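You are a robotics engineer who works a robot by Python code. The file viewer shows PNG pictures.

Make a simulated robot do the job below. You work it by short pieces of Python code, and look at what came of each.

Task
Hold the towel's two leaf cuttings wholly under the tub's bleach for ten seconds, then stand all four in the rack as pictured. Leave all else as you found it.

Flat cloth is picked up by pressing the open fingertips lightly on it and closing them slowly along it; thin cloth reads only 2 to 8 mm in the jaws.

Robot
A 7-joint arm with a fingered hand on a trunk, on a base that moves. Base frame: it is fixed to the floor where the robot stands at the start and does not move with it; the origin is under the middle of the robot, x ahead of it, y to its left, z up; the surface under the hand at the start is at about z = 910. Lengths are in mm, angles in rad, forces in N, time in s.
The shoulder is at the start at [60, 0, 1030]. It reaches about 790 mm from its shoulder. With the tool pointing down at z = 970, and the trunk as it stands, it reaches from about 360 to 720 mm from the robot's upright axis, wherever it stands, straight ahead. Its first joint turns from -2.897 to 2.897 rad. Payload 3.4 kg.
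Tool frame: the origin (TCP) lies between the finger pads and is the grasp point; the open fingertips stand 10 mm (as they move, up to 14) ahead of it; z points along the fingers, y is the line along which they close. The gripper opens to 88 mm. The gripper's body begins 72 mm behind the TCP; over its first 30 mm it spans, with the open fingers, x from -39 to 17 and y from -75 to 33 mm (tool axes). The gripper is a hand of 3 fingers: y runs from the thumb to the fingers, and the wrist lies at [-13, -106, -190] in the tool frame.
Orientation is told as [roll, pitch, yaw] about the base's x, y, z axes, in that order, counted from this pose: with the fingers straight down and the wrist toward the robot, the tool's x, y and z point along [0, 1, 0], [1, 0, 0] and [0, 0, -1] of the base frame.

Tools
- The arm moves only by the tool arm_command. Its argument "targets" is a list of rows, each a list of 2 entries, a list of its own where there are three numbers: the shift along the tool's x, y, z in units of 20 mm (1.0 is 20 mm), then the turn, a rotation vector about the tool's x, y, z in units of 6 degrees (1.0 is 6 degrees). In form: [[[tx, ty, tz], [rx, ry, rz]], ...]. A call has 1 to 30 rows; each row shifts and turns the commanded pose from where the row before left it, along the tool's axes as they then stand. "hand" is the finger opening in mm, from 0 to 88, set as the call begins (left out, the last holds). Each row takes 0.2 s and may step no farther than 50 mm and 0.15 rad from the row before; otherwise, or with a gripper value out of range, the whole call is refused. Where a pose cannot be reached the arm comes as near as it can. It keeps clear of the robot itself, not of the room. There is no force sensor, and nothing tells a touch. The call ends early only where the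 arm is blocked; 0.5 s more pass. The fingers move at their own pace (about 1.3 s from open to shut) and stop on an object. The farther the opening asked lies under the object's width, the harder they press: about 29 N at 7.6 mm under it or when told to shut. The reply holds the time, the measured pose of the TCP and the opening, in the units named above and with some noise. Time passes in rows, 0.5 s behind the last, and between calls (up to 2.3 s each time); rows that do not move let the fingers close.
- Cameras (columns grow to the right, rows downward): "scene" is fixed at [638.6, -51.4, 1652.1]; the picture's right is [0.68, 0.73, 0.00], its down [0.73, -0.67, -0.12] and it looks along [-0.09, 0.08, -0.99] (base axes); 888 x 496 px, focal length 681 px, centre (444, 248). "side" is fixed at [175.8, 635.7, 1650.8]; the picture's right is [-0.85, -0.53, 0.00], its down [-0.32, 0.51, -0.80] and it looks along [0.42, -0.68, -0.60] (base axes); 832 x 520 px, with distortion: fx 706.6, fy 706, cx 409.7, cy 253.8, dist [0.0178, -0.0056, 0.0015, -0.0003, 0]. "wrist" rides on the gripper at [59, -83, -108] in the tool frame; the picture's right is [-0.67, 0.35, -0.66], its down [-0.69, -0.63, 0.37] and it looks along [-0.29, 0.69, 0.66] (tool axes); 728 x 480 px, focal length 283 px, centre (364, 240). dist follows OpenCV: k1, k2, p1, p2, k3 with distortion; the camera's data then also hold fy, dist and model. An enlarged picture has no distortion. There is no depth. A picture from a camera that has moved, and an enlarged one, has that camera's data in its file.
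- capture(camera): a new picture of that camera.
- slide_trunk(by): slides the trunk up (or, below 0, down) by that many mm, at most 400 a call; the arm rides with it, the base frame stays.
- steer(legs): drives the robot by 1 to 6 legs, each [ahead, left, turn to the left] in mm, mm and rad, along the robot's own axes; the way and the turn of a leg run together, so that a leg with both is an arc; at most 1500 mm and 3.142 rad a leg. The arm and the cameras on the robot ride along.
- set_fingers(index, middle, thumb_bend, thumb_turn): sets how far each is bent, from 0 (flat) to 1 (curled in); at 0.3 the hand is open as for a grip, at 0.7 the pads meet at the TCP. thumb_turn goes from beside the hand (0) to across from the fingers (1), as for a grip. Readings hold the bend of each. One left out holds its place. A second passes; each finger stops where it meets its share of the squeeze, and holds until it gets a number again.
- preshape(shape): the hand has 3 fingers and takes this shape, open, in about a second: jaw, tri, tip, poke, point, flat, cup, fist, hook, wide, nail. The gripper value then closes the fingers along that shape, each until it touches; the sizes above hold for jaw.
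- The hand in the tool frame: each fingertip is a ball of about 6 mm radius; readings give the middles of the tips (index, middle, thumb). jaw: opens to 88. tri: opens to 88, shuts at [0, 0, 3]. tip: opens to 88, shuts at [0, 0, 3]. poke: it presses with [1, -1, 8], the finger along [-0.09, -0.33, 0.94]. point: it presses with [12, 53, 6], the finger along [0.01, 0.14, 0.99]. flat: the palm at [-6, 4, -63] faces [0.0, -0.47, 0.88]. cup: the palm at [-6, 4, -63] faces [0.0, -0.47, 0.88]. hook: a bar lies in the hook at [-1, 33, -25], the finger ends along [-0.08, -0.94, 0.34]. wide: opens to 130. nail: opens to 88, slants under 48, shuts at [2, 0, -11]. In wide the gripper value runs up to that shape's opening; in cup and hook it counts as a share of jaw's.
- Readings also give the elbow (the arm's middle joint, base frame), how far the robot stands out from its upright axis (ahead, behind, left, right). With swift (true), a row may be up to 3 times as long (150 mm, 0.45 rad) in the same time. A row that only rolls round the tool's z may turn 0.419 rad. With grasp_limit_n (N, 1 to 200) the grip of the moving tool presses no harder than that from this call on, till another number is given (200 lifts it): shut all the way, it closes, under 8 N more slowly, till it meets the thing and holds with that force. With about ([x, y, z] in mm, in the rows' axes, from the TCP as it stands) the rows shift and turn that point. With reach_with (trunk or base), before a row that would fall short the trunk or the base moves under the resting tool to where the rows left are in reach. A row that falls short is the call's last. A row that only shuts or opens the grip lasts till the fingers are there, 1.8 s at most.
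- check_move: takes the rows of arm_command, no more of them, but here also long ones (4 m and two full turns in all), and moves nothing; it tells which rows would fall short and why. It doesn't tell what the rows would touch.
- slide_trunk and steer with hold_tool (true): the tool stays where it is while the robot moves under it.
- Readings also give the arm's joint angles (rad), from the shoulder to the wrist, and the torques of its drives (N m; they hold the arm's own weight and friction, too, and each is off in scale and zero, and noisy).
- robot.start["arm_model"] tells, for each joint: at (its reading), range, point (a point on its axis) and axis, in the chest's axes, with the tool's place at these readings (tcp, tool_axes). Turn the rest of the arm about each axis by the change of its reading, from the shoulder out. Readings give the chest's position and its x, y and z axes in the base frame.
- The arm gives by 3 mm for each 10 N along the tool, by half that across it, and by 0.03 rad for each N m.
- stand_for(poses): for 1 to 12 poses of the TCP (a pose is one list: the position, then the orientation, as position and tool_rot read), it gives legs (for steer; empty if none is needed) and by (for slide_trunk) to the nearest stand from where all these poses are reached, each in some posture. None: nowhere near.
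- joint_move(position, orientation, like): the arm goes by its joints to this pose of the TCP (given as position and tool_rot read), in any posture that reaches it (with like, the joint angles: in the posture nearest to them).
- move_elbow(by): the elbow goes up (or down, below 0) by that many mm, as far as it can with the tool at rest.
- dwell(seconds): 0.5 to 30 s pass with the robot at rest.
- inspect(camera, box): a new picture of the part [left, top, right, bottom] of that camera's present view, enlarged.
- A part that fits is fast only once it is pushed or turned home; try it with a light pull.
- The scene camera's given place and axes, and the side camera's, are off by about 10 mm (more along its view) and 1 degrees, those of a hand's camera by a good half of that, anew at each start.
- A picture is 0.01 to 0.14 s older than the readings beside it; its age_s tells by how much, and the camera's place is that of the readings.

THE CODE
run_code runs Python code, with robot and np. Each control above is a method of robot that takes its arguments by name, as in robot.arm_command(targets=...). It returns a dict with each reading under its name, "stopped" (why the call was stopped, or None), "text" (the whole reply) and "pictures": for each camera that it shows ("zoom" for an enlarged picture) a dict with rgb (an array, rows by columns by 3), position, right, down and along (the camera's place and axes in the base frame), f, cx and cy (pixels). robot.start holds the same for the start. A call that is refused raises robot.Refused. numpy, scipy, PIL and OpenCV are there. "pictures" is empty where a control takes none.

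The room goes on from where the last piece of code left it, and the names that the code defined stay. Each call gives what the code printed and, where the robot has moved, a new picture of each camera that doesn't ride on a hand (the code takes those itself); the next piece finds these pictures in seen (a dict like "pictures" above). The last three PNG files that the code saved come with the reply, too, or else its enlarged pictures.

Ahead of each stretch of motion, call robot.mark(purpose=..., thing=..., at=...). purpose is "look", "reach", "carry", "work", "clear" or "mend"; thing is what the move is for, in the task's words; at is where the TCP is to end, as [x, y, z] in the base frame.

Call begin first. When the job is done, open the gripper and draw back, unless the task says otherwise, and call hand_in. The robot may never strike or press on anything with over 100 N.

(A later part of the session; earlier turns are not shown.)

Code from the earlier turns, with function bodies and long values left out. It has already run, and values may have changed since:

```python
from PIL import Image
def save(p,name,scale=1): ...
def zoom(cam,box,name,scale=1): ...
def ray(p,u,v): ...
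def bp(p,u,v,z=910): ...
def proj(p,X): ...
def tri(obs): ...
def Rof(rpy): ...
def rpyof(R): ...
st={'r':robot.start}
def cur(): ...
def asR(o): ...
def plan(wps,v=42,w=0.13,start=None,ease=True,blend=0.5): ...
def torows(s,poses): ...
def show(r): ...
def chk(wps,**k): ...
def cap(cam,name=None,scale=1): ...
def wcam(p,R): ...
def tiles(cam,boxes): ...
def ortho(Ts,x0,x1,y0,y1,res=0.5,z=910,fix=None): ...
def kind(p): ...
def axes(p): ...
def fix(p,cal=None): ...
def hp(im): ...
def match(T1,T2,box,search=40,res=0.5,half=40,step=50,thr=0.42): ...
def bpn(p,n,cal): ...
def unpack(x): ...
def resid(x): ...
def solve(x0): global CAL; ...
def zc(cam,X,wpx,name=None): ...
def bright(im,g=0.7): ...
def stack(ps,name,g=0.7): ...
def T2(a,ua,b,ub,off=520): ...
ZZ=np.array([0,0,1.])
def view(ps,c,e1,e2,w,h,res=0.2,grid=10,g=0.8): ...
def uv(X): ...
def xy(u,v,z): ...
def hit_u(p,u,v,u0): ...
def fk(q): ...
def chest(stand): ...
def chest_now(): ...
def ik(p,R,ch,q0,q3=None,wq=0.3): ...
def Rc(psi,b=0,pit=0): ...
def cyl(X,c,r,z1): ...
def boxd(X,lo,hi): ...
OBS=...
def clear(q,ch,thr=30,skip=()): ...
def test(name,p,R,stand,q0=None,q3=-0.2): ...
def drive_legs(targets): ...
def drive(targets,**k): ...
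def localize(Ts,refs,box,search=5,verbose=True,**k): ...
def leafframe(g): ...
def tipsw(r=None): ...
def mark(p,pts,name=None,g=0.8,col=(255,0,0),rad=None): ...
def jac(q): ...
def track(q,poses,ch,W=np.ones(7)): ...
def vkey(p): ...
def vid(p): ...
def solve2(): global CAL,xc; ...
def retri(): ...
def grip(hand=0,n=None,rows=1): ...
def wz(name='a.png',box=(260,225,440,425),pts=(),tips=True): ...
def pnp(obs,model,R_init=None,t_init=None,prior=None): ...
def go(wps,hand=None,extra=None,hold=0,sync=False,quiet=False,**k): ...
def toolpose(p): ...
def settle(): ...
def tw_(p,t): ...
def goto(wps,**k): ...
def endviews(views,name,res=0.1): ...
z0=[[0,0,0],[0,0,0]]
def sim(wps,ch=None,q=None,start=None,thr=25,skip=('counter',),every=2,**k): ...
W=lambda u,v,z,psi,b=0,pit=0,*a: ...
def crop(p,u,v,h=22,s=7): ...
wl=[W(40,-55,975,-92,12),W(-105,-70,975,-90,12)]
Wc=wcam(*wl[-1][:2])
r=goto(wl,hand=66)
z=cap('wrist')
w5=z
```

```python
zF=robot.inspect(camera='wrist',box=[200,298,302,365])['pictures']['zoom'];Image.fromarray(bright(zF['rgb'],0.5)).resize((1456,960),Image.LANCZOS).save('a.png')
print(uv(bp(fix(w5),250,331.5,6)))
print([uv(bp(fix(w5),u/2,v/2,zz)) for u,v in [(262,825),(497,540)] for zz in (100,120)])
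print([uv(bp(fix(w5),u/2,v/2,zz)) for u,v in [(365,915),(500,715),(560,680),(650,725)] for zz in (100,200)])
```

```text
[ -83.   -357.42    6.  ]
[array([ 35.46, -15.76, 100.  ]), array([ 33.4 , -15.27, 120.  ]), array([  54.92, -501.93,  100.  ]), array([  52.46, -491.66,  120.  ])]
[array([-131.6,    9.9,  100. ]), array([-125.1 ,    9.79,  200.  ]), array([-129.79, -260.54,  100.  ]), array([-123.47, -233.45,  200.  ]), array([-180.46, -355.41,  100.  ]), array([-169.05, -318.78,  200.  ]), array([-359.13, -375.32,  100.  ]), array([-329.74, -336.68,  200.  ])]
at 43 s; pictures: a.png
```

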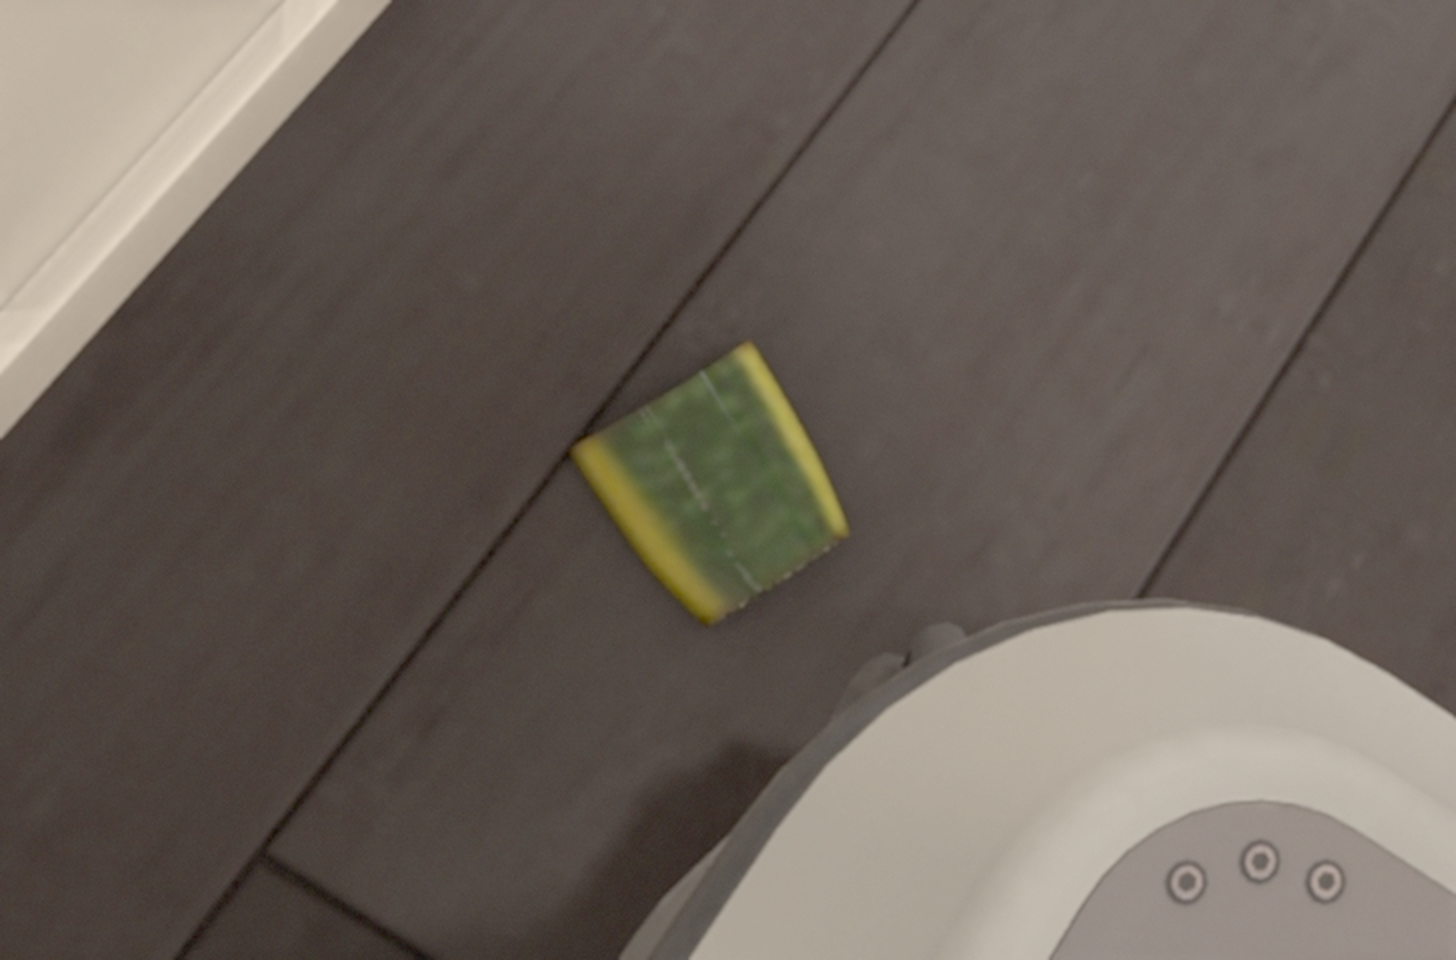

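```python
q=fix(zF);F={k:bp(q,u/2,v/2,1.0) for k,(u,v) in dict(tl=(570,452),tr=(750,342),bl=(709,625),br=(850,535)).items()}
for k in F: print(k,uv(F[k]))
cF,dF,psF=leafframe(F);print(uv(cF),psF,np.linalg.norm(F['tl']-F['tr']),np.linalg.norm(F['bl']-F['br']))
OBS['cab']=lambda X:boxd(X,(25,-2500,100),(620,-10,880));OBS['counter']=lambda X:boxd(X,(0,-2500,878),(620,0,910))
OBS['handles']=lambda X:min(boxd(X,(-7,-370,798),(30,-165,815)),boxd(X,(-7,-490,525),(30,-472,700)),boxd(X,(-7,-850,380),(30,-640,820)))
def setbase(b):
    OBS['base']=lambda X:boxd(X,(b[0]-165,b[1]-150,0),(b[0]+165,b[1]+150,140))-80
    OBS['plat']=lambda X:boxd(X,(b[0]-200,b[1]-155,b[2]-270),(b[0]+175,b[1]+155,b[2]-183))
P,R=settle()
for b in [(-385,10,540),(-400,0,540)]:
    setbase(b);sh=xy(*b)-xy(-372.4,-132.3,1030);ps_=psF-180 if psF>0 else psF+180
    c=uv(cF)
    wf=[W(-130,-130,480,-70,8),W(-120,-300,330,(ps_-70)/2,4),W(c[0]-5,c[1],120,ps_,0),W(c[0],c[1],40,ps_,0),W(c[0],c[1],9.5,ps_,0)]
    sim(wf,ch=chest(b),start=(P+sh,R),skip=(),every=3)
```

```text
tl [ -50.26 -346.16    1.  ]
tr [ -69.61 -392.34    1.  ]
bl [-103.37 -329.75    1.  ]
br [-119.22 -365.85    1.  ]
[ -85.62 -358.52    1.  ] 157.3296866418958 50.06777489717468 39.427736075112826
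0 [-0.38, -0.45, 0.34, 2.51, -0.49, 1.36, 2.46] e0 [-406.  -11.  789.] [-173.  159.  668.] {}
3 [-0.29, -0.89, -0.1, 2.57, -0.78, 1.21, 1.87] e84 [-497.  -44.  731.] [-192.   25.  731.] {}
6 [-0.15, -0.97, -0.7, 2.57, -1.23, 0.89, 1.4] e104 [-518.  -43.  710.] [-217. -125.  697.] {}
9 [-0.59, -0.64, -1.62, 2.55, -1.89, 0.38, 1.47] e0 [-435. -106.  748.] [-211. -197.  551.] {}
12 [-0.97, -1.04, -2.13, 2.23, -2.29, 0.35, 1.3] e0 [-432. -200.  657.] [-207. -269.  451.] {}
15 [-1.2, -1.38, -2.38, 1.82, -2.48, 0.18, 1.12] e0 [-396. -242.  566.] [-196. -318.  337.] {}
18 [-1.3, -1.47, -2.43, 1.48, -2.68, 0.12, 1.1] e150 [-373. -248.  542.] [-204. -385.  317.] {}
19 [-1.3, -1.47, -2.43, 1.45, -2.73, 0.13, 1.12] e181 [-373. -248.  542.] [-206. -394.  321.] {}
rows 20 maxerr 181.0 max dq [0.25 0.18 0.35 0.16 0.25 0.21 0.21] worst {} end [-1.3, -1.47, -2.43, 1.45, -2.73, 0.13, 1.12]
0 [-0.38, -0.45, 0.34, 2.51, -0.49, 1.36, 2.45] e0 [-421.  -21.  789.] [-187.  147.  668.] {}
3 [-0.26, -0.84, -0.13, 2.57, -0.81, 1.14, 1.84] e76 [-503.  -48.  740.] [-196.    6.  723.] {}
6 [-0.14, -0.77, -0.73, 2.57, -1.27, 0.7, 1.44] e95 [-497.  -45.  745.] [-208. -139.  673.] {}
9 [-0.9, -0.47, -1.91, 2.48, -2.22, 0.22, 1.86] e0 [-395. -121.  767.] [-211. -220.  534.] {}
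12 [-1.17, -1.04, -2.29, 2.16, -2.58, 0.3, 1.61] e0 [-408. -227.  653.] [-205. -281.  422.] {}
15 [-1.34, -1.45, -2.46, 1.7, -2.8, 0.14, 1.44] e0 [-379. -260.  545.] [-193. -328.  303.] {}
18 [-1.35, -1.47, -2.44, 1.46, -2.86, 0.15, 1.36] e178 [-376. -260.  542.] [-204. -395.  318.] {}
rows 19 maxerr 178.2 max dq [0.39 0.24 0.48 0.16 0.49 0.26 0.38] worst {} end [-1.35, -1.47, -2.44, 1.46, -2.86, 0.15, 1.36]
at 43 s; pictures: none, as the robot has not moved
```

```python
b=(-400,5,1030);setbase(b);sh=xy(*b)-xy(-372.4,-132.3,1030);c=uv(cF);ps_=psF-180
wf1=[W(-55,-60,975,-70,6),W(-35,-200,965,-45,3),W(-80,-340,900,-25,0),W(c[0]-10,c[1],790,ps_,0)]
q1,e1=sim(wf1,ch=chest(b),start=(P+sh,R),skip=(),every=2)
b2=(-400,5,540);setbase(b2)
for zz in (900,800,700,600): setbase((b[0],b[1],zz));print(clear(q1,chest((b[0],b[1],zz)),50))
setbase(b2)
q2,e2=sim([W(c[0],c[1],40,ps_,0),W(c[0],c[1],9.5,ps_,0)],ch=chest(b2),q=q1,start=(e1[0]-490*ZZ,e1[1]),skip=(),every=2,thr=50)
```

```text
0 [-0.37, -0.4, 0.33, 2.47, -0.51, 1.35, 2.45] e0 [-410.  -11. 1283.] [-177.  156. 1159.] {}
2 [-0.26, -0.44, 0.08, 2.51, -0.71, 1.12, 2.06] e0 [-417.  -14. 1280.] [-143.   77. 1161.] {}
4 [-0.17, -0.42, -0.2, 2.49, -0.86, 0.85, 1.65] e0 [-411.  -15. 1282.] [-124.   -8. 1160.] {}
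6 [-0.16, -0.36, -0.57, 2.42, -0.85, 0.55, 1.09] e0 [-399.  -24. 1285.] [-126. -105. 1155.] {}
8 [-0.48, -0.29, -1.19, 2.31, -0.56, 0.33, 0.38] e0 [-379.  -52. 1284.] [-145. -194. 1133.] {}
10 [-0.89, -0.55, -1.76, 2.15, -0.63, 0.34, -0.03] e0 [-403. -127. 1249.] [-172. -277. 1101.] {}
12 [-1.04, -0.76, -2.02, 2.06, -0.78, 0.28, -0.16] e0 [-409. -175. 1209.] [-189. -317. 1038.] {}
14 [-1.15, -0.88, -2.21, 2.01, -0.87, 0.17, -0.18] e0 [-401. -202. 1180.] [-198. -329.  980.] {}
rows 15 maxerr 0.0 max dq [0.28 0.17 0.38 0.1  0.15 0.16 0.36] worst {} end [-1.15, -0.88, -2.21, 2.01, -0.87, 0.17, -0.18]
({}, array([-401., -202., 1050.]), array([-198., -329.,  850.]))
({}, array([-401., -202.,  950.]), array([-198., -329.,  750.]))
({}, array([-401., -202.,  850.]), array([-198., -329.,  650.]))
({}, array([-401., -202.,  750.]), array([-198., -329.,  550.]))
0 [-1.21, -0.91, -2.29, 1.99, -0.89, 0.11, -0.17] e0 [-391. -210.  683.] [-197. -329.  469.] {}
2 [-1.46, -1.06, -2.57, 1.87, -0.91, -0.09, -0.15] e7 [-348. -237.  642.] [-190. -329.  388.] {}
4 [-1.53, -1.32, -2.57, 1.68, -0.8, -0.17, -0.35] e55 [-331. -255.  576.] [-163. -325.  322.] {'cab': (15, 'hand10')}
6 [-1.54, -1.47, -2.57, 1.43, -0.82, -0.17, -0.47] e115 [-328. -258.  539.] [-166. -365.  294.] {'cab': (22, 'hand10')}
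7 [-1.55, -1.47, -2.57, 1.39, -0.84, -0.18, -0.47] e150 [-326. -258.  539.] [-166. -377.  299.] {'cab': (21, 'hand10')}
rows 8 maxerr 150.0 max dq [0.13 0.14 0.16 0.14 0.07 0.11 0.1 ] worst {'cab': (15, 'hand10', 4)} end [-1.55, -1.47, -2.57, 1.39, -0.84, -0.18, -0.47]
at 43 s; pictures: none, as the robot has not moved
```

```python
def jsim(q0,q1,ch,thr=40,n=11,skip=()):
    for t in np.linspace(0,1,n):
        q=q0+(q1-q0)*t;p,R,_=fk(q);print(round(t,2),uv(ch[0]+ch[1]@p).round(),*clear(q,ch,thr,skip))
qn=np.array(st['r']['joint angles']);setbase(b)
for tgt in [W(-105,-358,930,ps_,0),W(-125,-358,880,ps_,0)]:
    qj,e=ik(tgt[0],tgt[1],chest(b),np.array([1.1,0.4,0,1.9,-0.8,0.8,1.5]),0.0);print(np.round(qj,2),e)
    jsim(qn,qj,chest(b),n=9)
b2=(-400,5,527);setbase(b2)
q2,e2=sim([W(c[0],c[1],100,ps_,0),W(c[0],c[1],9.5,ps_,0)],ch=chest(b2),q=qj,start=(tgt[0]-503*ZZ,tgt[1]),skip=(),every=2,thr=50)
```

```text
[ 1.19  0.21 -0.    2.   -2.31 -0.62  1.72] 0.002113482734444655
0.0 [-132.   63.  976.] {} [-407.   -9. 1284.] [-183.  170. 1159.]
0.12 [-48.  33. 986.] {} [-389.    7. 1288.] [-133.  132. 1160.]
0.25 [  21.  -15. 1001.] {} [-368.   15. 1291.] [ -92.   80. 1160.]
0.38 [  69.  -77. 1013.] {} [-346.   14. 1293.] [ -64.   16. 1158.]
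0.5 [  92. -145. 1017.] {'roll': (6, 'hand10')} [-326.    6. 1293.] [ -54.  -57. 1154.]
0.62 [  86. -213. 1010.] {'roll': (22, 'hand10')} [-311.   -9. 1291.] [ -63. -133. 1148.]
0.75 [  51. -277.  991.] {'pot': (26, 'hand10')} [-302.  -29. 1288.] [ -92. -207. 1140.]
0.88 [ -13. -328.  962.] {} [-300.  -53. 1283.] [-141. -274. 1130.]
1.0 [-105. -358.  930.] {} [-306.  -78. 1277.] [-208. -329. 1120.]
[ 1.24  0.3  -0.    2.07 -2.11 -0.56  1.45] 0.0018293164503076413
0.0 [-132.   63.  976.] {} [-407.   -9. 1284.] [-183.  170. 1159.]
0.12 [-55.  31. 977.] {} [-386.    8. 1289.] [-132.  130. 1155.]
0.25 [  7. -20. 980.] {} [-362.   15. 1292.] [ -90.   76. 1150.]
0.38 [ 49. -85. 981.] {} [-337.   13. 1293.] [ -64.    9. 1141.]
0.5 [  66. -156.  975.] {'roll': (27, 'hand10')} [-316.    1. 1292.] [ -56.  -65. 1131.]
0.62 [  57. -226.  961.] {} [-300.  -18. 1289.] [ -69. -142. 1118.]
0.75 [  20. -288.  939.] {'pot': (35, 'hand10')} [-291.  -44. 1284.] [-103. -216. 1104.]
0.88 [ -42. -335.  911.] {'counter': (18, 'hand10')} [-293.  -72. 1277.] [-157. -280. 1088.]
1.0 [-125. -358.  880.] {} [-304. -100. 1269.] [-228. -329. 1070.]
0 [1.26, 0.36, 0.02, 2.07, -2.04, -0.52, 1.36] e0 [-301. -113.  759.] [-225. -329.  547.] {}
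2 [1.35, 0.62, 0.16, 2.03, -1.69, -0.38, 0.94] e0 [-296. -168.  720.] [-213. -329.  465.] {}
4 [1.4, 0.91, 0.24, 1.91, -1.3, -0.32, 0.46] e0 [-293. -217.  660.] [-202. -329.  383.] {}
6 [1.32, 1.2, 0.17, 1.7, -1.08, -0.37, 0.23] e0 [-269. -240.  591.] [-190. -329.  302.] {}
8 [1.28, 1.5, 0.15, 1.42, -1.07, -0.4, 0.2] e0 [-259. -245.  512.] [-188. -329.  220.] {'base': (41, 'hand6')}
9 [1.28, 1.58, 0.15, 1.33, -1.09, -0.4, 0.22] e0 [-259. -243.  491.] [-188. -329.  199.] {'base': (40, 'hand6')}
rows 10 maxerr 0.0 max dq [0.05 0.15 0.07 0.15 0.2  0.07 0.25] worst {'base': (40, 'hand6', 9)} end [1.28, 1.58, 0.15, 1.33, -1.09, -0.4, 0.22]
at 43 s; pictures: none, as the robot has not moved
```

```python
setbase(b)
tgt=W(-140,-400,880,-75,0)
qj,e=ik(tgt[0],tgt[1],chest(b),np.array([1.1,0.3,0,2.0,-0.3,0.4,1.0]),0.0);print(np.round(qj,2),e)
jsim(qn,qj,chest(b),n=9,thr=60)
setbase(b2)
q2,e2=sim([W(c[0]-5,c[1],110,ps_,0),W(c[0],c[1],9.5,ps_,0)],ch=chest(b2),q=qj,start=(tgt[0]-503*ZZ,tgt[1]),skip=(),every=1,thr=50)
```

```text
[ 1.09  0.28 -0.    2.1  -0.8   0.18  0.96] 0.001826720648543686
0.0 [-132.   63.  976.] {} [-407.   -9. 1284.] [-183.  170. 1159.]
0.12 [-92.  40. 963.] {} [-387.    7. 1289.] [-135.  134. 1155.]
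0.25 [-56.   3. 951.] {} [-364.   14. 1292.] [ -95.   85. 1149.]
0.38 [-29. -49. 939.] {'counter': (42, 'hand10')} [-340.   13. 1293.] [ -67.   26. 1140.]
0.5 [ -14. -112.  928.] {'counter': (24, 'hand10')} [-318.    4. 1292.] [ -55.  -42. 1130.]
0.62 [ -16. -185.  917.] {'counter': (14, 'hand10'), 'cab': (53, 'hand10')} [-300.  -13. 1289.] [ -59. -113. 1117.]
0.75 [ -37. -260.  905.] {'counter': (21, 'hand10'), 'cab': (58, 'hand10')} [-289.  -35. 1285.] [ -82. -183. 1103.]
0.88 [ -79. -334.  893.] {'counter': (56, 'hand10')} [-285.  -61. 1279.] [-123. -247. 1087.]
1.0 [-140. -400.  880.] {} [-290.  -89. 1271.] [-180. -301. 1070.]
0 [1.05, 0.32, -0.05, 2.11, -0.85, 0.11, 0.98] e0 [-283.  -96.  763.] [-182. -301.  550.] {}
1 [0.9, 0.43, -0.22, 2.12, -0.92, -0.08, 0.99] e0 [-259. -109.  750.] [-187. -301.  514.] {}
2 [0.83, 0.56, -0.32, 2.1, -0.89, -0.25, 0.9] e0 [-234. -125.  730.] [-191. -304.  478.] {}
3 [0.81, 0.69, -0.34, 2.06, -0.88, -0.38, 0.81] e0 [-216. -142.  707.] [-194. -307.  442.] {}
4 [0.82, 0.83, -0.34, 2.0, -0.88, -0.5, 0.73] e0 [-202. -160.  679.] [-196. -311.  406.] {}
5 [0.84, 0.97, -0.33, 1.92, -0.91, -0.58, 0.67] e0 [-192. -176.  649.] [-196. -317.  370.] {}
6 [0.86, 1.1, -0.31, 1.82, -0.95, -0.65, 0.61] e0 [-185. -189.  616.] [-195. -323.  334.] {}
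7 [0.87, 1.24, -0.3, 1.7, -0.99, -0.69, 0.58] e0 [-182. -199.  581.] [-193. -329.  297.] {}
8 [0.89, 1.38, -0.28, 1.57, -0.95, -0.69, 0.55] e0 [-181. -204.  544.] [-191. -329.  258.] {'base': (46, 'hand6')}
9 [0.91, 1.53, -0.27, 1.42, -0.93, -0.67, 0.54] e0 [-185. -207.  506.] [-189. -329.  218.] {'base': (40, 'hand6')}
10 [0.91, 1.6, -0.26, 1.33, -0.92, -0.66, 0.55] e0 [-188. -206.  486.] [-188. -329.  199.] {'base': (40, 'hand6')}
rows 11 maxerr 0.0 max dq [0.15 0.15 0.17 0.15 0.07 0.18 0.09] worst {'base': (40, 'hand6', 9)} end [0.91, 1.6, -0.26, 1.33, -0.92, -0.66, 0.55]
at 43 s; pictures: none, as the robot has not moved
```

```python
robot.mark(purpose='mend',thing='fallen square leaf cutting',at=xy(c[0],c[1],9.5).tolist())
r=drive([(-400,5,0)]);assert not r['stopped']
tgt=W(-140,-395,935,-72,0);setbase(b)
qj,e=ik(tgt[0],tgt[1],chest_now(),np.array([1.1,0.3,0,2.0,-0.8,0.2,1.0]),0.0);print(np.round(qj,2),e)
r=robot.joint_move(position=tgt[0].tolist(),orientation=rpyof(tgt[1]).tolist(),like=qj.tolist());st['r']=r;show(r);assert not r['stopped']
print(uv(r['position']),uv(r['elbow']))
r=robot.slide_trunk(by=-400);st['r']=r;show(r);assert not r['stopped']
r=robot.slide_trunk(by=-95);st['r']=r;show(r)
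z=cap('wrist');Image.fromarray(bright(z['rgb'],0.55)).resize((1456,960),Image.LANCZOS).save('c.png');w6=z
```

```text
[[-27.553, 137.37, -0.003]]
t 45.1 pos [270.2, 254.3, 976.0] rot [0.21, -0.003, -1.761] gap 66.0 stopped None 
 q [-0.38, -0.386, 0.377, 2.454, -0.468, 1.393, 2.525] elbow [-12.0, 229.5, 1283.9] base [-1.8, 240.1, -0.178] trunk [-502.0, 88.0]
base uv [-398.56    5.69    0.  ] dh 0.0018 [316.0, 266.0, 267.0, 272.0]
[ 1.11  0.15  0.    2.05 -0.3   0.31  0.41] 0.002370365530664264
t 48.5 pos [181.1, -198.8, 935.6] rot [0.002, 0.0, -1.437] gap 66.0 stopped None 
 q [1.031, 0.154, -0.073, 2.053, -0.271, 0.309, 0.387] elbow [81.4, 160.7, 1282.3] base [-1.8, 240.0, -0.178] trunk [-502.0, 88.0]
[-140.13 -393.44  935.6 ] [-302.5   -57.55 1282.3 ]
t 54.0 pos [182.0, -200.9, 535.4] rot [0.002, 0.0, -1.437] gap 66.0 stopped None 
 q [1.079, 0.15, -0.023, 2.053, -0.295, 0.312, 0.408] elbow [73.2, 162.7, 883.3] base [-1.8, 240.0, -0.178] trunk [-102.0, 488.0]
t 55.6 pos [180.0, -200.1, 440.5] rot [0.002, 0.0, -1.437] gap 66.0 stopped None 
 q [1.079, 0.154, -0.026, 2.056, -0.297, 0.305, 0.41] elbow [79.5, 162.4, 786.6] base [-1.8, 240.0, -0.178] trunk [-7.0, 583.0]
at 56 s; pictures: scene, side, c.png
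```

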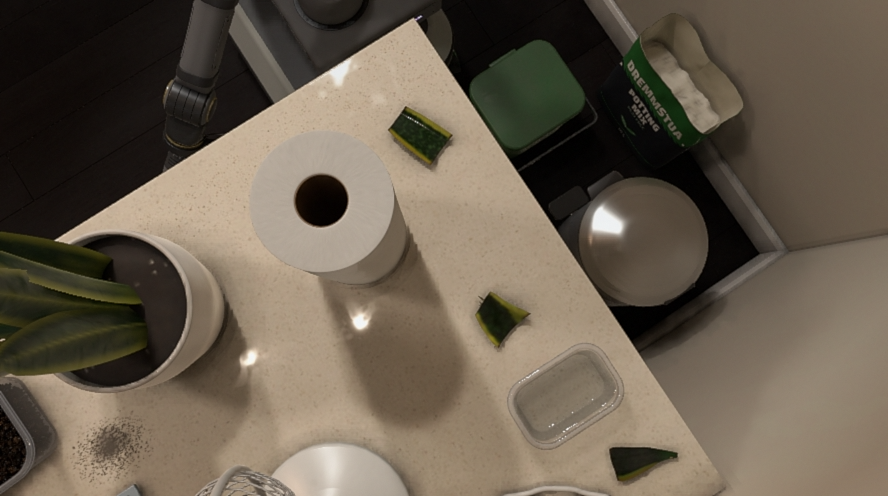

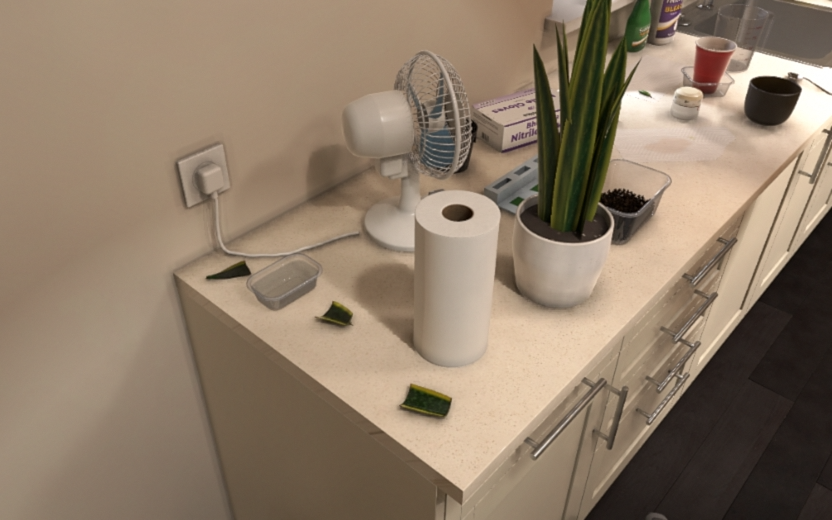

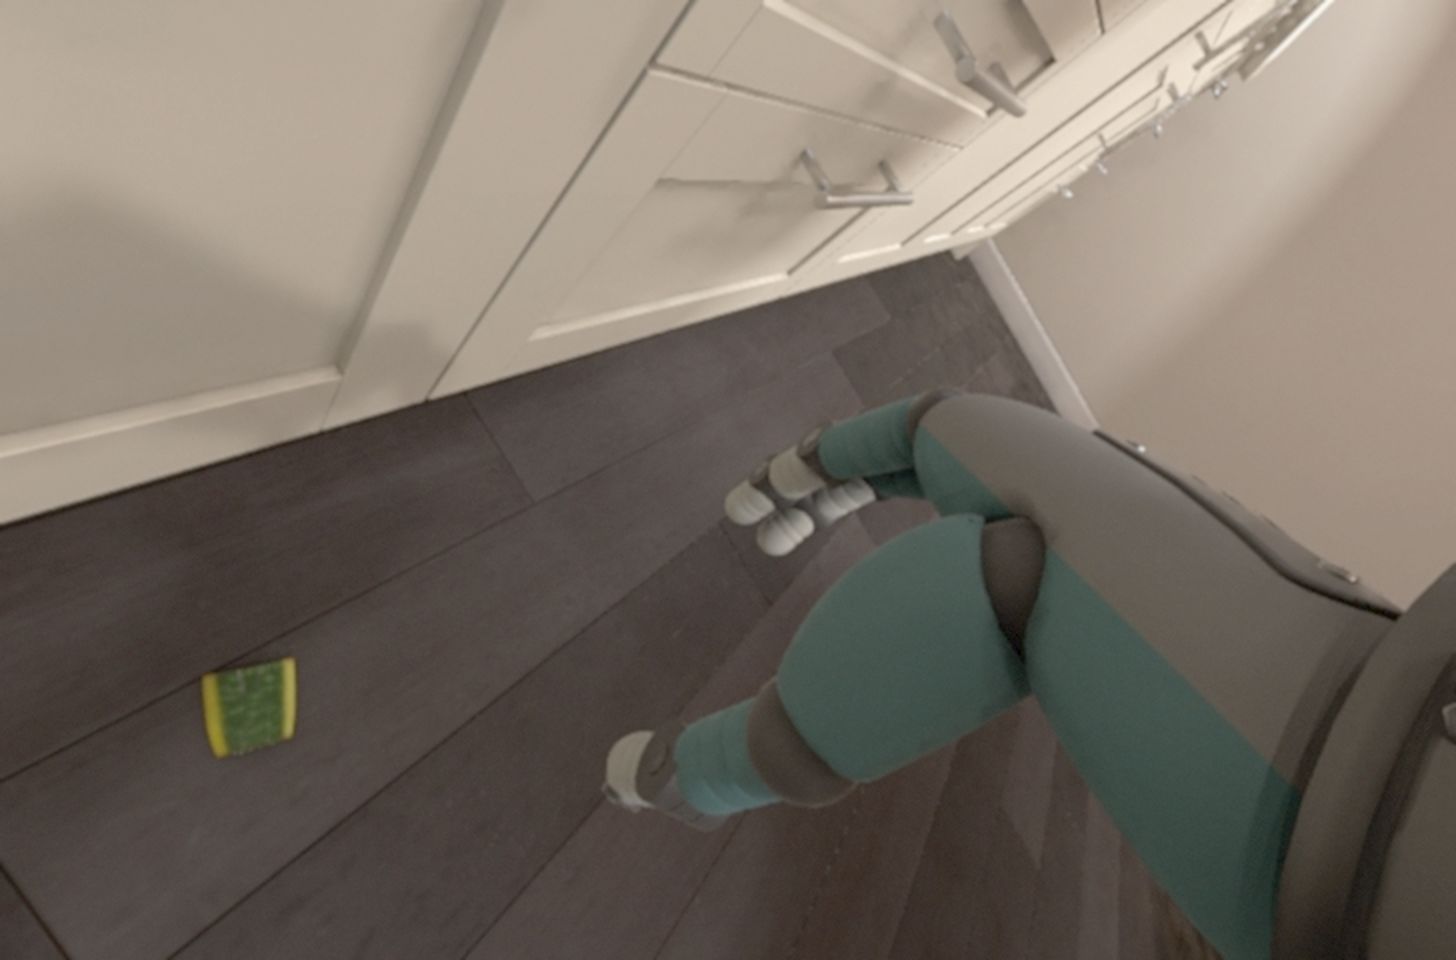

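```python
zF2=robot.inspect(camera='wrist',box=[65,313,187,393])['pictures']['zoom'];Image.fromarray(bright(zF2['rgb'],0.5)).resize((1456,960),Image.LANCZOS).save('a.png')
q=fix(w6);F2={k:bp(q,u/2,v/2,1.0) for k,(u,v) in dict(tl=(202,676),tr=(295,658),bl=(215,758),br=(293,737)).items()}
cF,dF,psF=leafframe(F2);print(uv(cF),psF);c=uv(cF);ps_=psF-180
settle();setbase((-398.6,5.7,535))
wf=[W(c[0]-8,c[1],150,ps_,0),W(c[0],c[1],55,ps_,0,0,25)]
sim(wf,skip=(),every=0,thr=50);chk(wf)
r=goto(wf,hand=72)
zF3=wz('b.png',box=(150,225,440,440),pts=F2.values())
```

```text
[ -85.64 -361.23    1.  ] 156.7071340869986
rows 12 maxerr 0.0 max dq [0.16 0.18 0.16 0.1  0.14 0.13 0.21] worst {'base': (46, 'hand6', 11)} end [1.61, 1.55, 0.51, 1.46, -0.82, -0.14, -0.43]
12 every row is in reach
fingertips at the last pose, as now bent (base frame): [[274.0, -194.0, 49.0], [266.0, -206.0, 50.0], [206.0, -155.0, 51.0]]
t 58.5 stopped None gap 72.0 q [1.609, 1.559, 0.506, 1.456, -0.84, -0.138, -0.412] 
 uv [ -86.73 -362.04   53.86] err [-1.08 -0.81 -1.14] rot err [0.01 0.04 0.11] elbow [-333. -253.  511.] 
 tips [[-45.9, -374.5, 49.7], [-51.9, -386.1, 50.3], [-126.1, -345.0, 52.1]] tq [-0.42, -10.72, 2.97, -1.17, -0.02, -0.48, 0.0]
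at 59 s; pictures: scene, side, a.png, b.png
```

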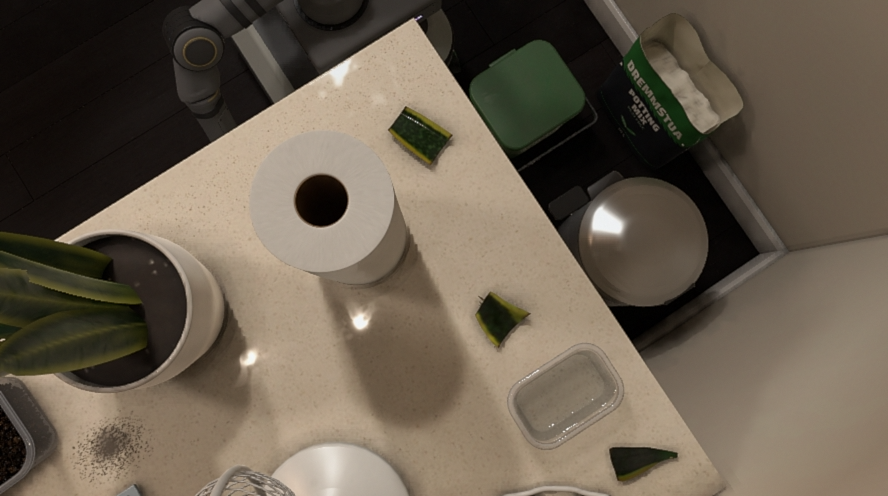

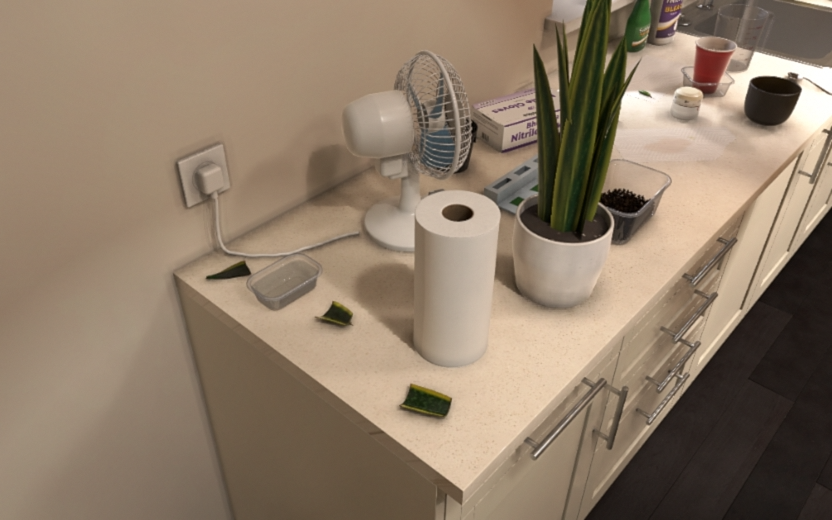

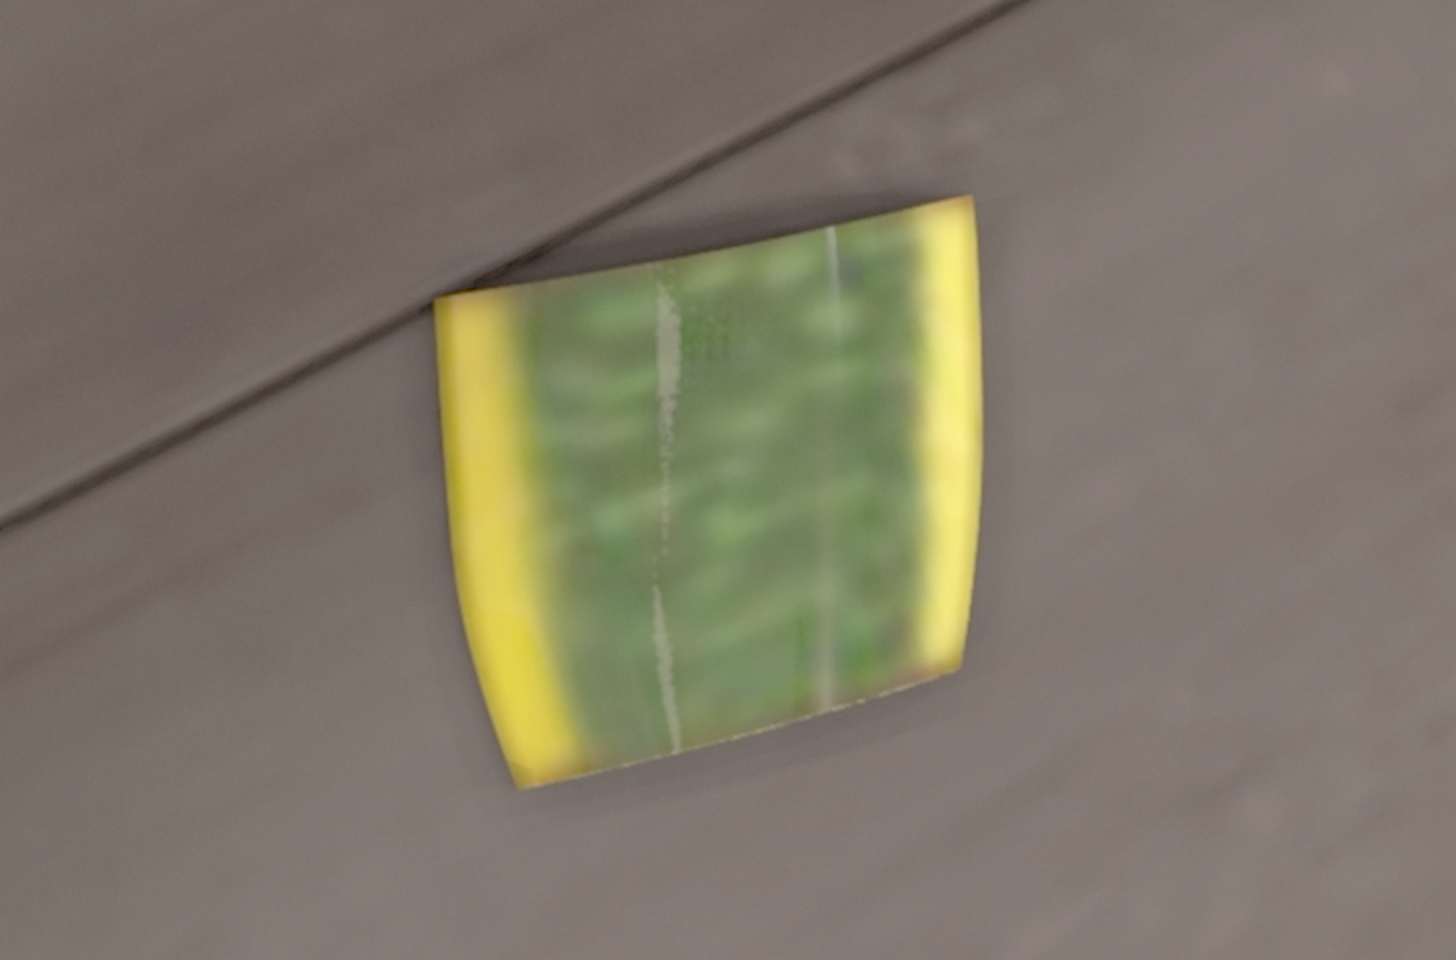

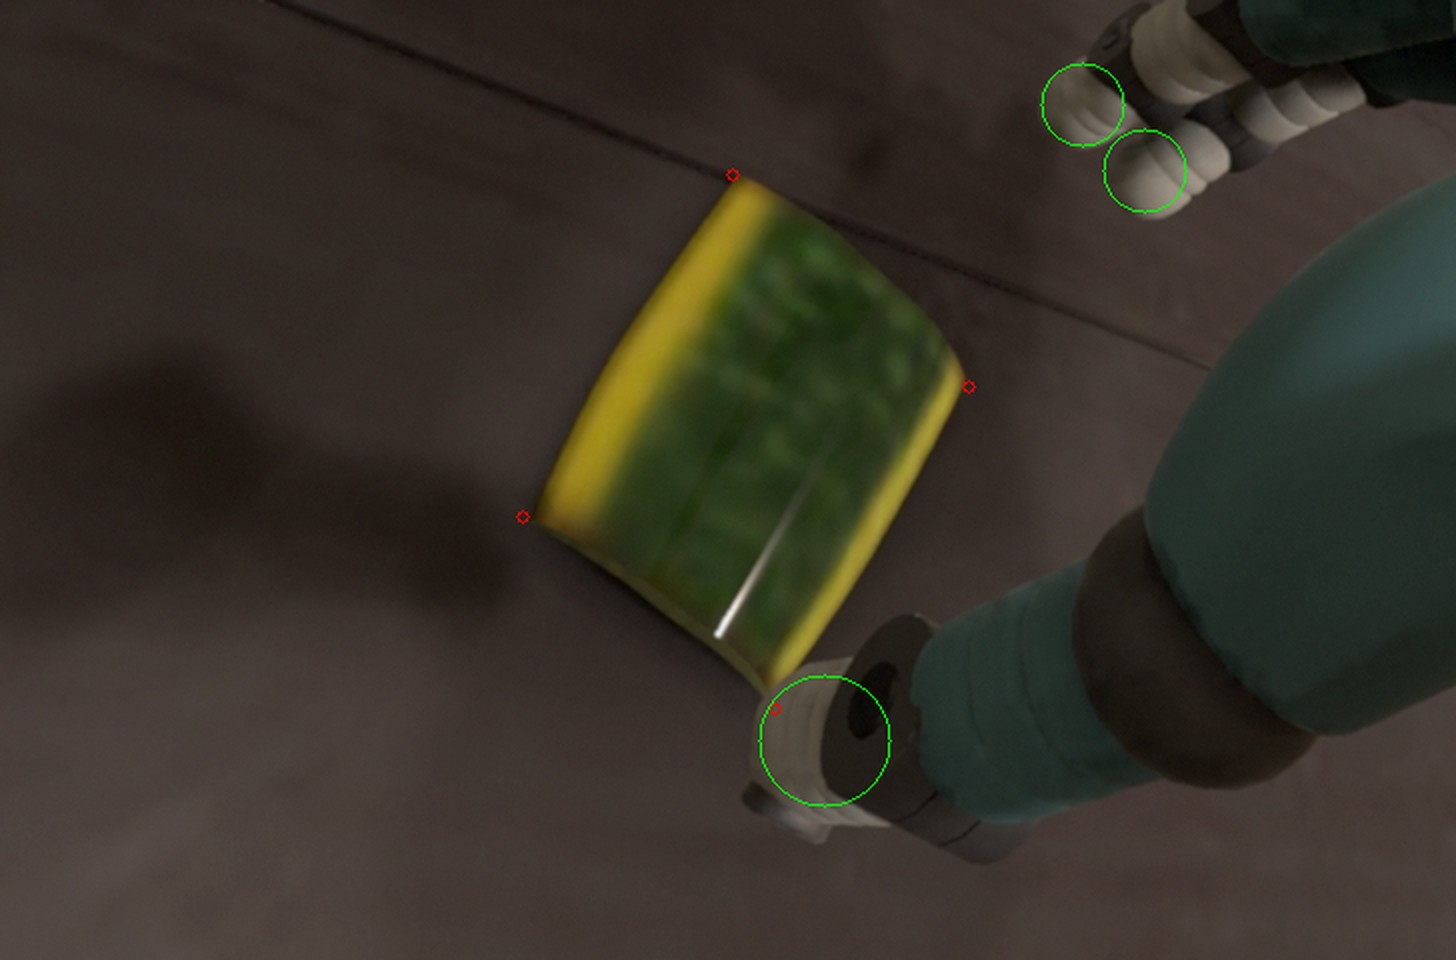

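```python
for k,a,b_ in [('tl',(434,297),(739,175)),('tr',(971,194),(968,386)),('bl',(518,789),(536,519))]:
    X,e=tri([(fix(zF2),a[0]/2,a[1]/2),(fix(zF3),b_[0]/2,b_[1]/2)]);print(k,uv(X),e)
mF=pnp([(zF3,'tl',739/2,175/2),(zF3,'tr',968/2,386/2),(zF3,'bl',536/2,519/2),(zF2,'tl',434/2,297/2),(zF2,'tr',971/2,194/2),(zF2,'bl',518/2,789/2),(zF2,'br',960/2,668/2)],F,prior=[0.01,0.01,0.1,0.3,0.3,0.01])
cF,dF,psF=leafframe(mF);print(uv(cF),psF)
RF=Rc(psF-180,4);p=cF+1.0*dF+1.5*RF[:,0];p[2]=10.2
r=goto([(p+12*ZZ,RF,16),(p,RF,6)],hand=66)
zF4=wz(pts=mF.values())
```

```text
tl [ -49.86 -349.09    1.53] [np.float64(0.2140624966509898), np.float64(0.21406249665100147)]
tr [ -69.95 -395.04    2.02] [np.float64(0.5748096910985623), np.float64(0.5748096910985859)]
bl [-103.49 -331.46    4.27] [np.float64(0.05424921295659362), np.float64(0.05424921295667188)]
pnp res mm [-0.08, -0.18, -0.17, -0.69, -0.06, -0.11, 0.16, 0.38, 0.39, 0.32, 0.36, -0.55, -0.2, 0.43] x [-0.46, -2.31, 1.54, 0.11, 0.29, -0.26]
[ -85.66 -360.87    2.54] 156.840204299688
t 60.0 stopped None gap 67.4 q [1.785, 1.878, 0.764, 1.223, -1.044, 0.093, -0.557] 
 uv [ -84.94 -359.24   10.6 ] err [ 1.04 -0.13  0.4 ] rot err [-0.01 -0.06  0.05] elbow [-367. -233.  433.] 
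 tips [[-47.6, -368.9, 6.9], [-52.8, -382.4, 7.0], [-121.4, -343.2, 7.6]] tq [0.65, -9.45, 3.5, -0.3, -0.09, -0.13, -0.03]
at 60 s; pictures: scene, side, a.png
```

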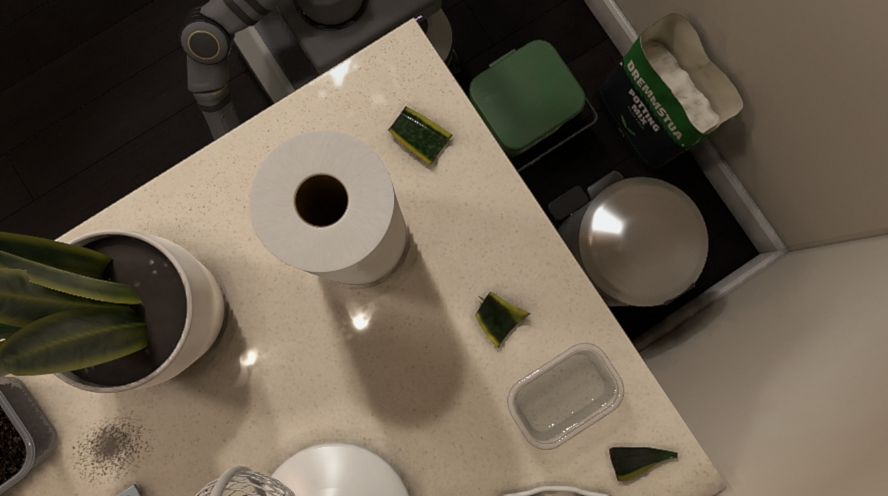

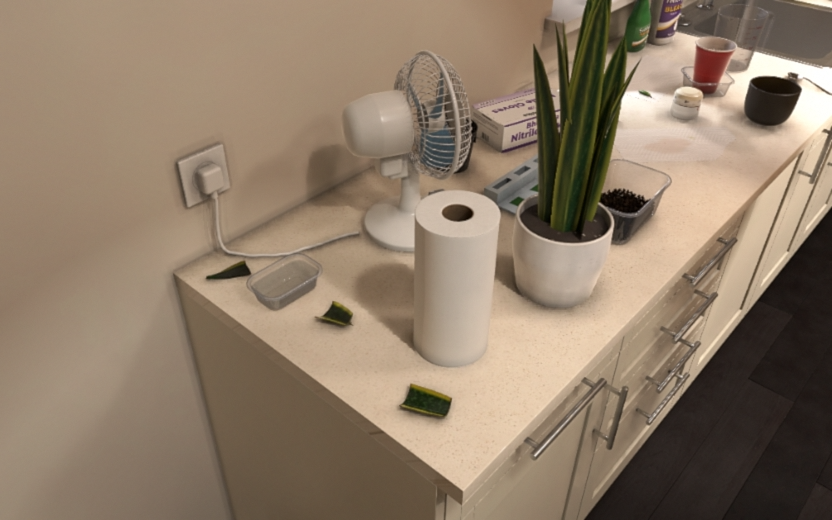

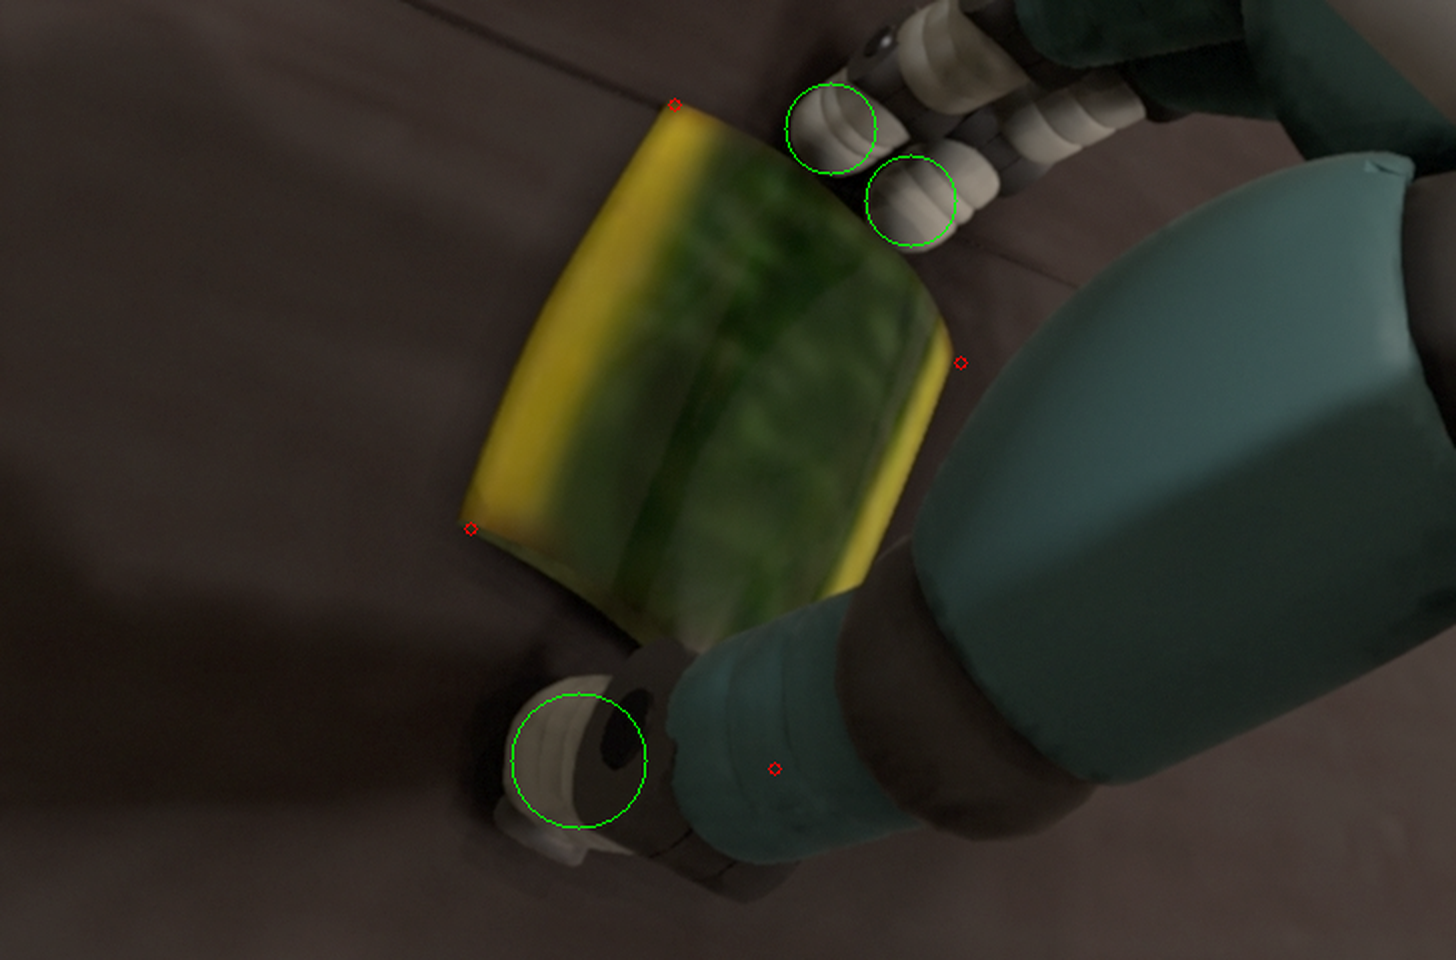

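```python
r=robot.arm_command(targets=[[[0,0,-0.6/20],[0,0,0]]]+[z0]*7,hand=0,grasp_limit_n=6);st['r']=r;show(r);print(r['fingertips'],r['bend'],r['joint torques'])
P,R=settle();print(uv(P),[uv(t) for t in tipsw()])
zF5=wz(pts=mF.values())
```

```text
t 62.8 pos [240.9, -174.2, 10.8] rot [0.068, -0.001, -0.58] gap 52.1 stopped None 
 q [1.782, 1.874, 0.757, 1.227, -1.042, 0.086, -0.552] elbow [-13.5, -0.4, 431.7] base [-1.8, 240.0, -0.178] trunk [-7.0, 583.0]
[[5.5, 30.1, 4.0], [-9.7, 30.5, 3.1], [0.2, -33.2, 3.3]] [0.48, 0.48, 0.45, 1.0] [0.11, -9.95, 3.41, 0.09, 0.0, -0.2, 0.01]
[ -84.53 -358.53   10.82] [array([ -54.58, -364.99,    7.17]), array([ -60.16, -379.16,    7.03]), array([-114.92, -345.16,    7.58])]
at 63 s; pictures: scene, side, a.png
```

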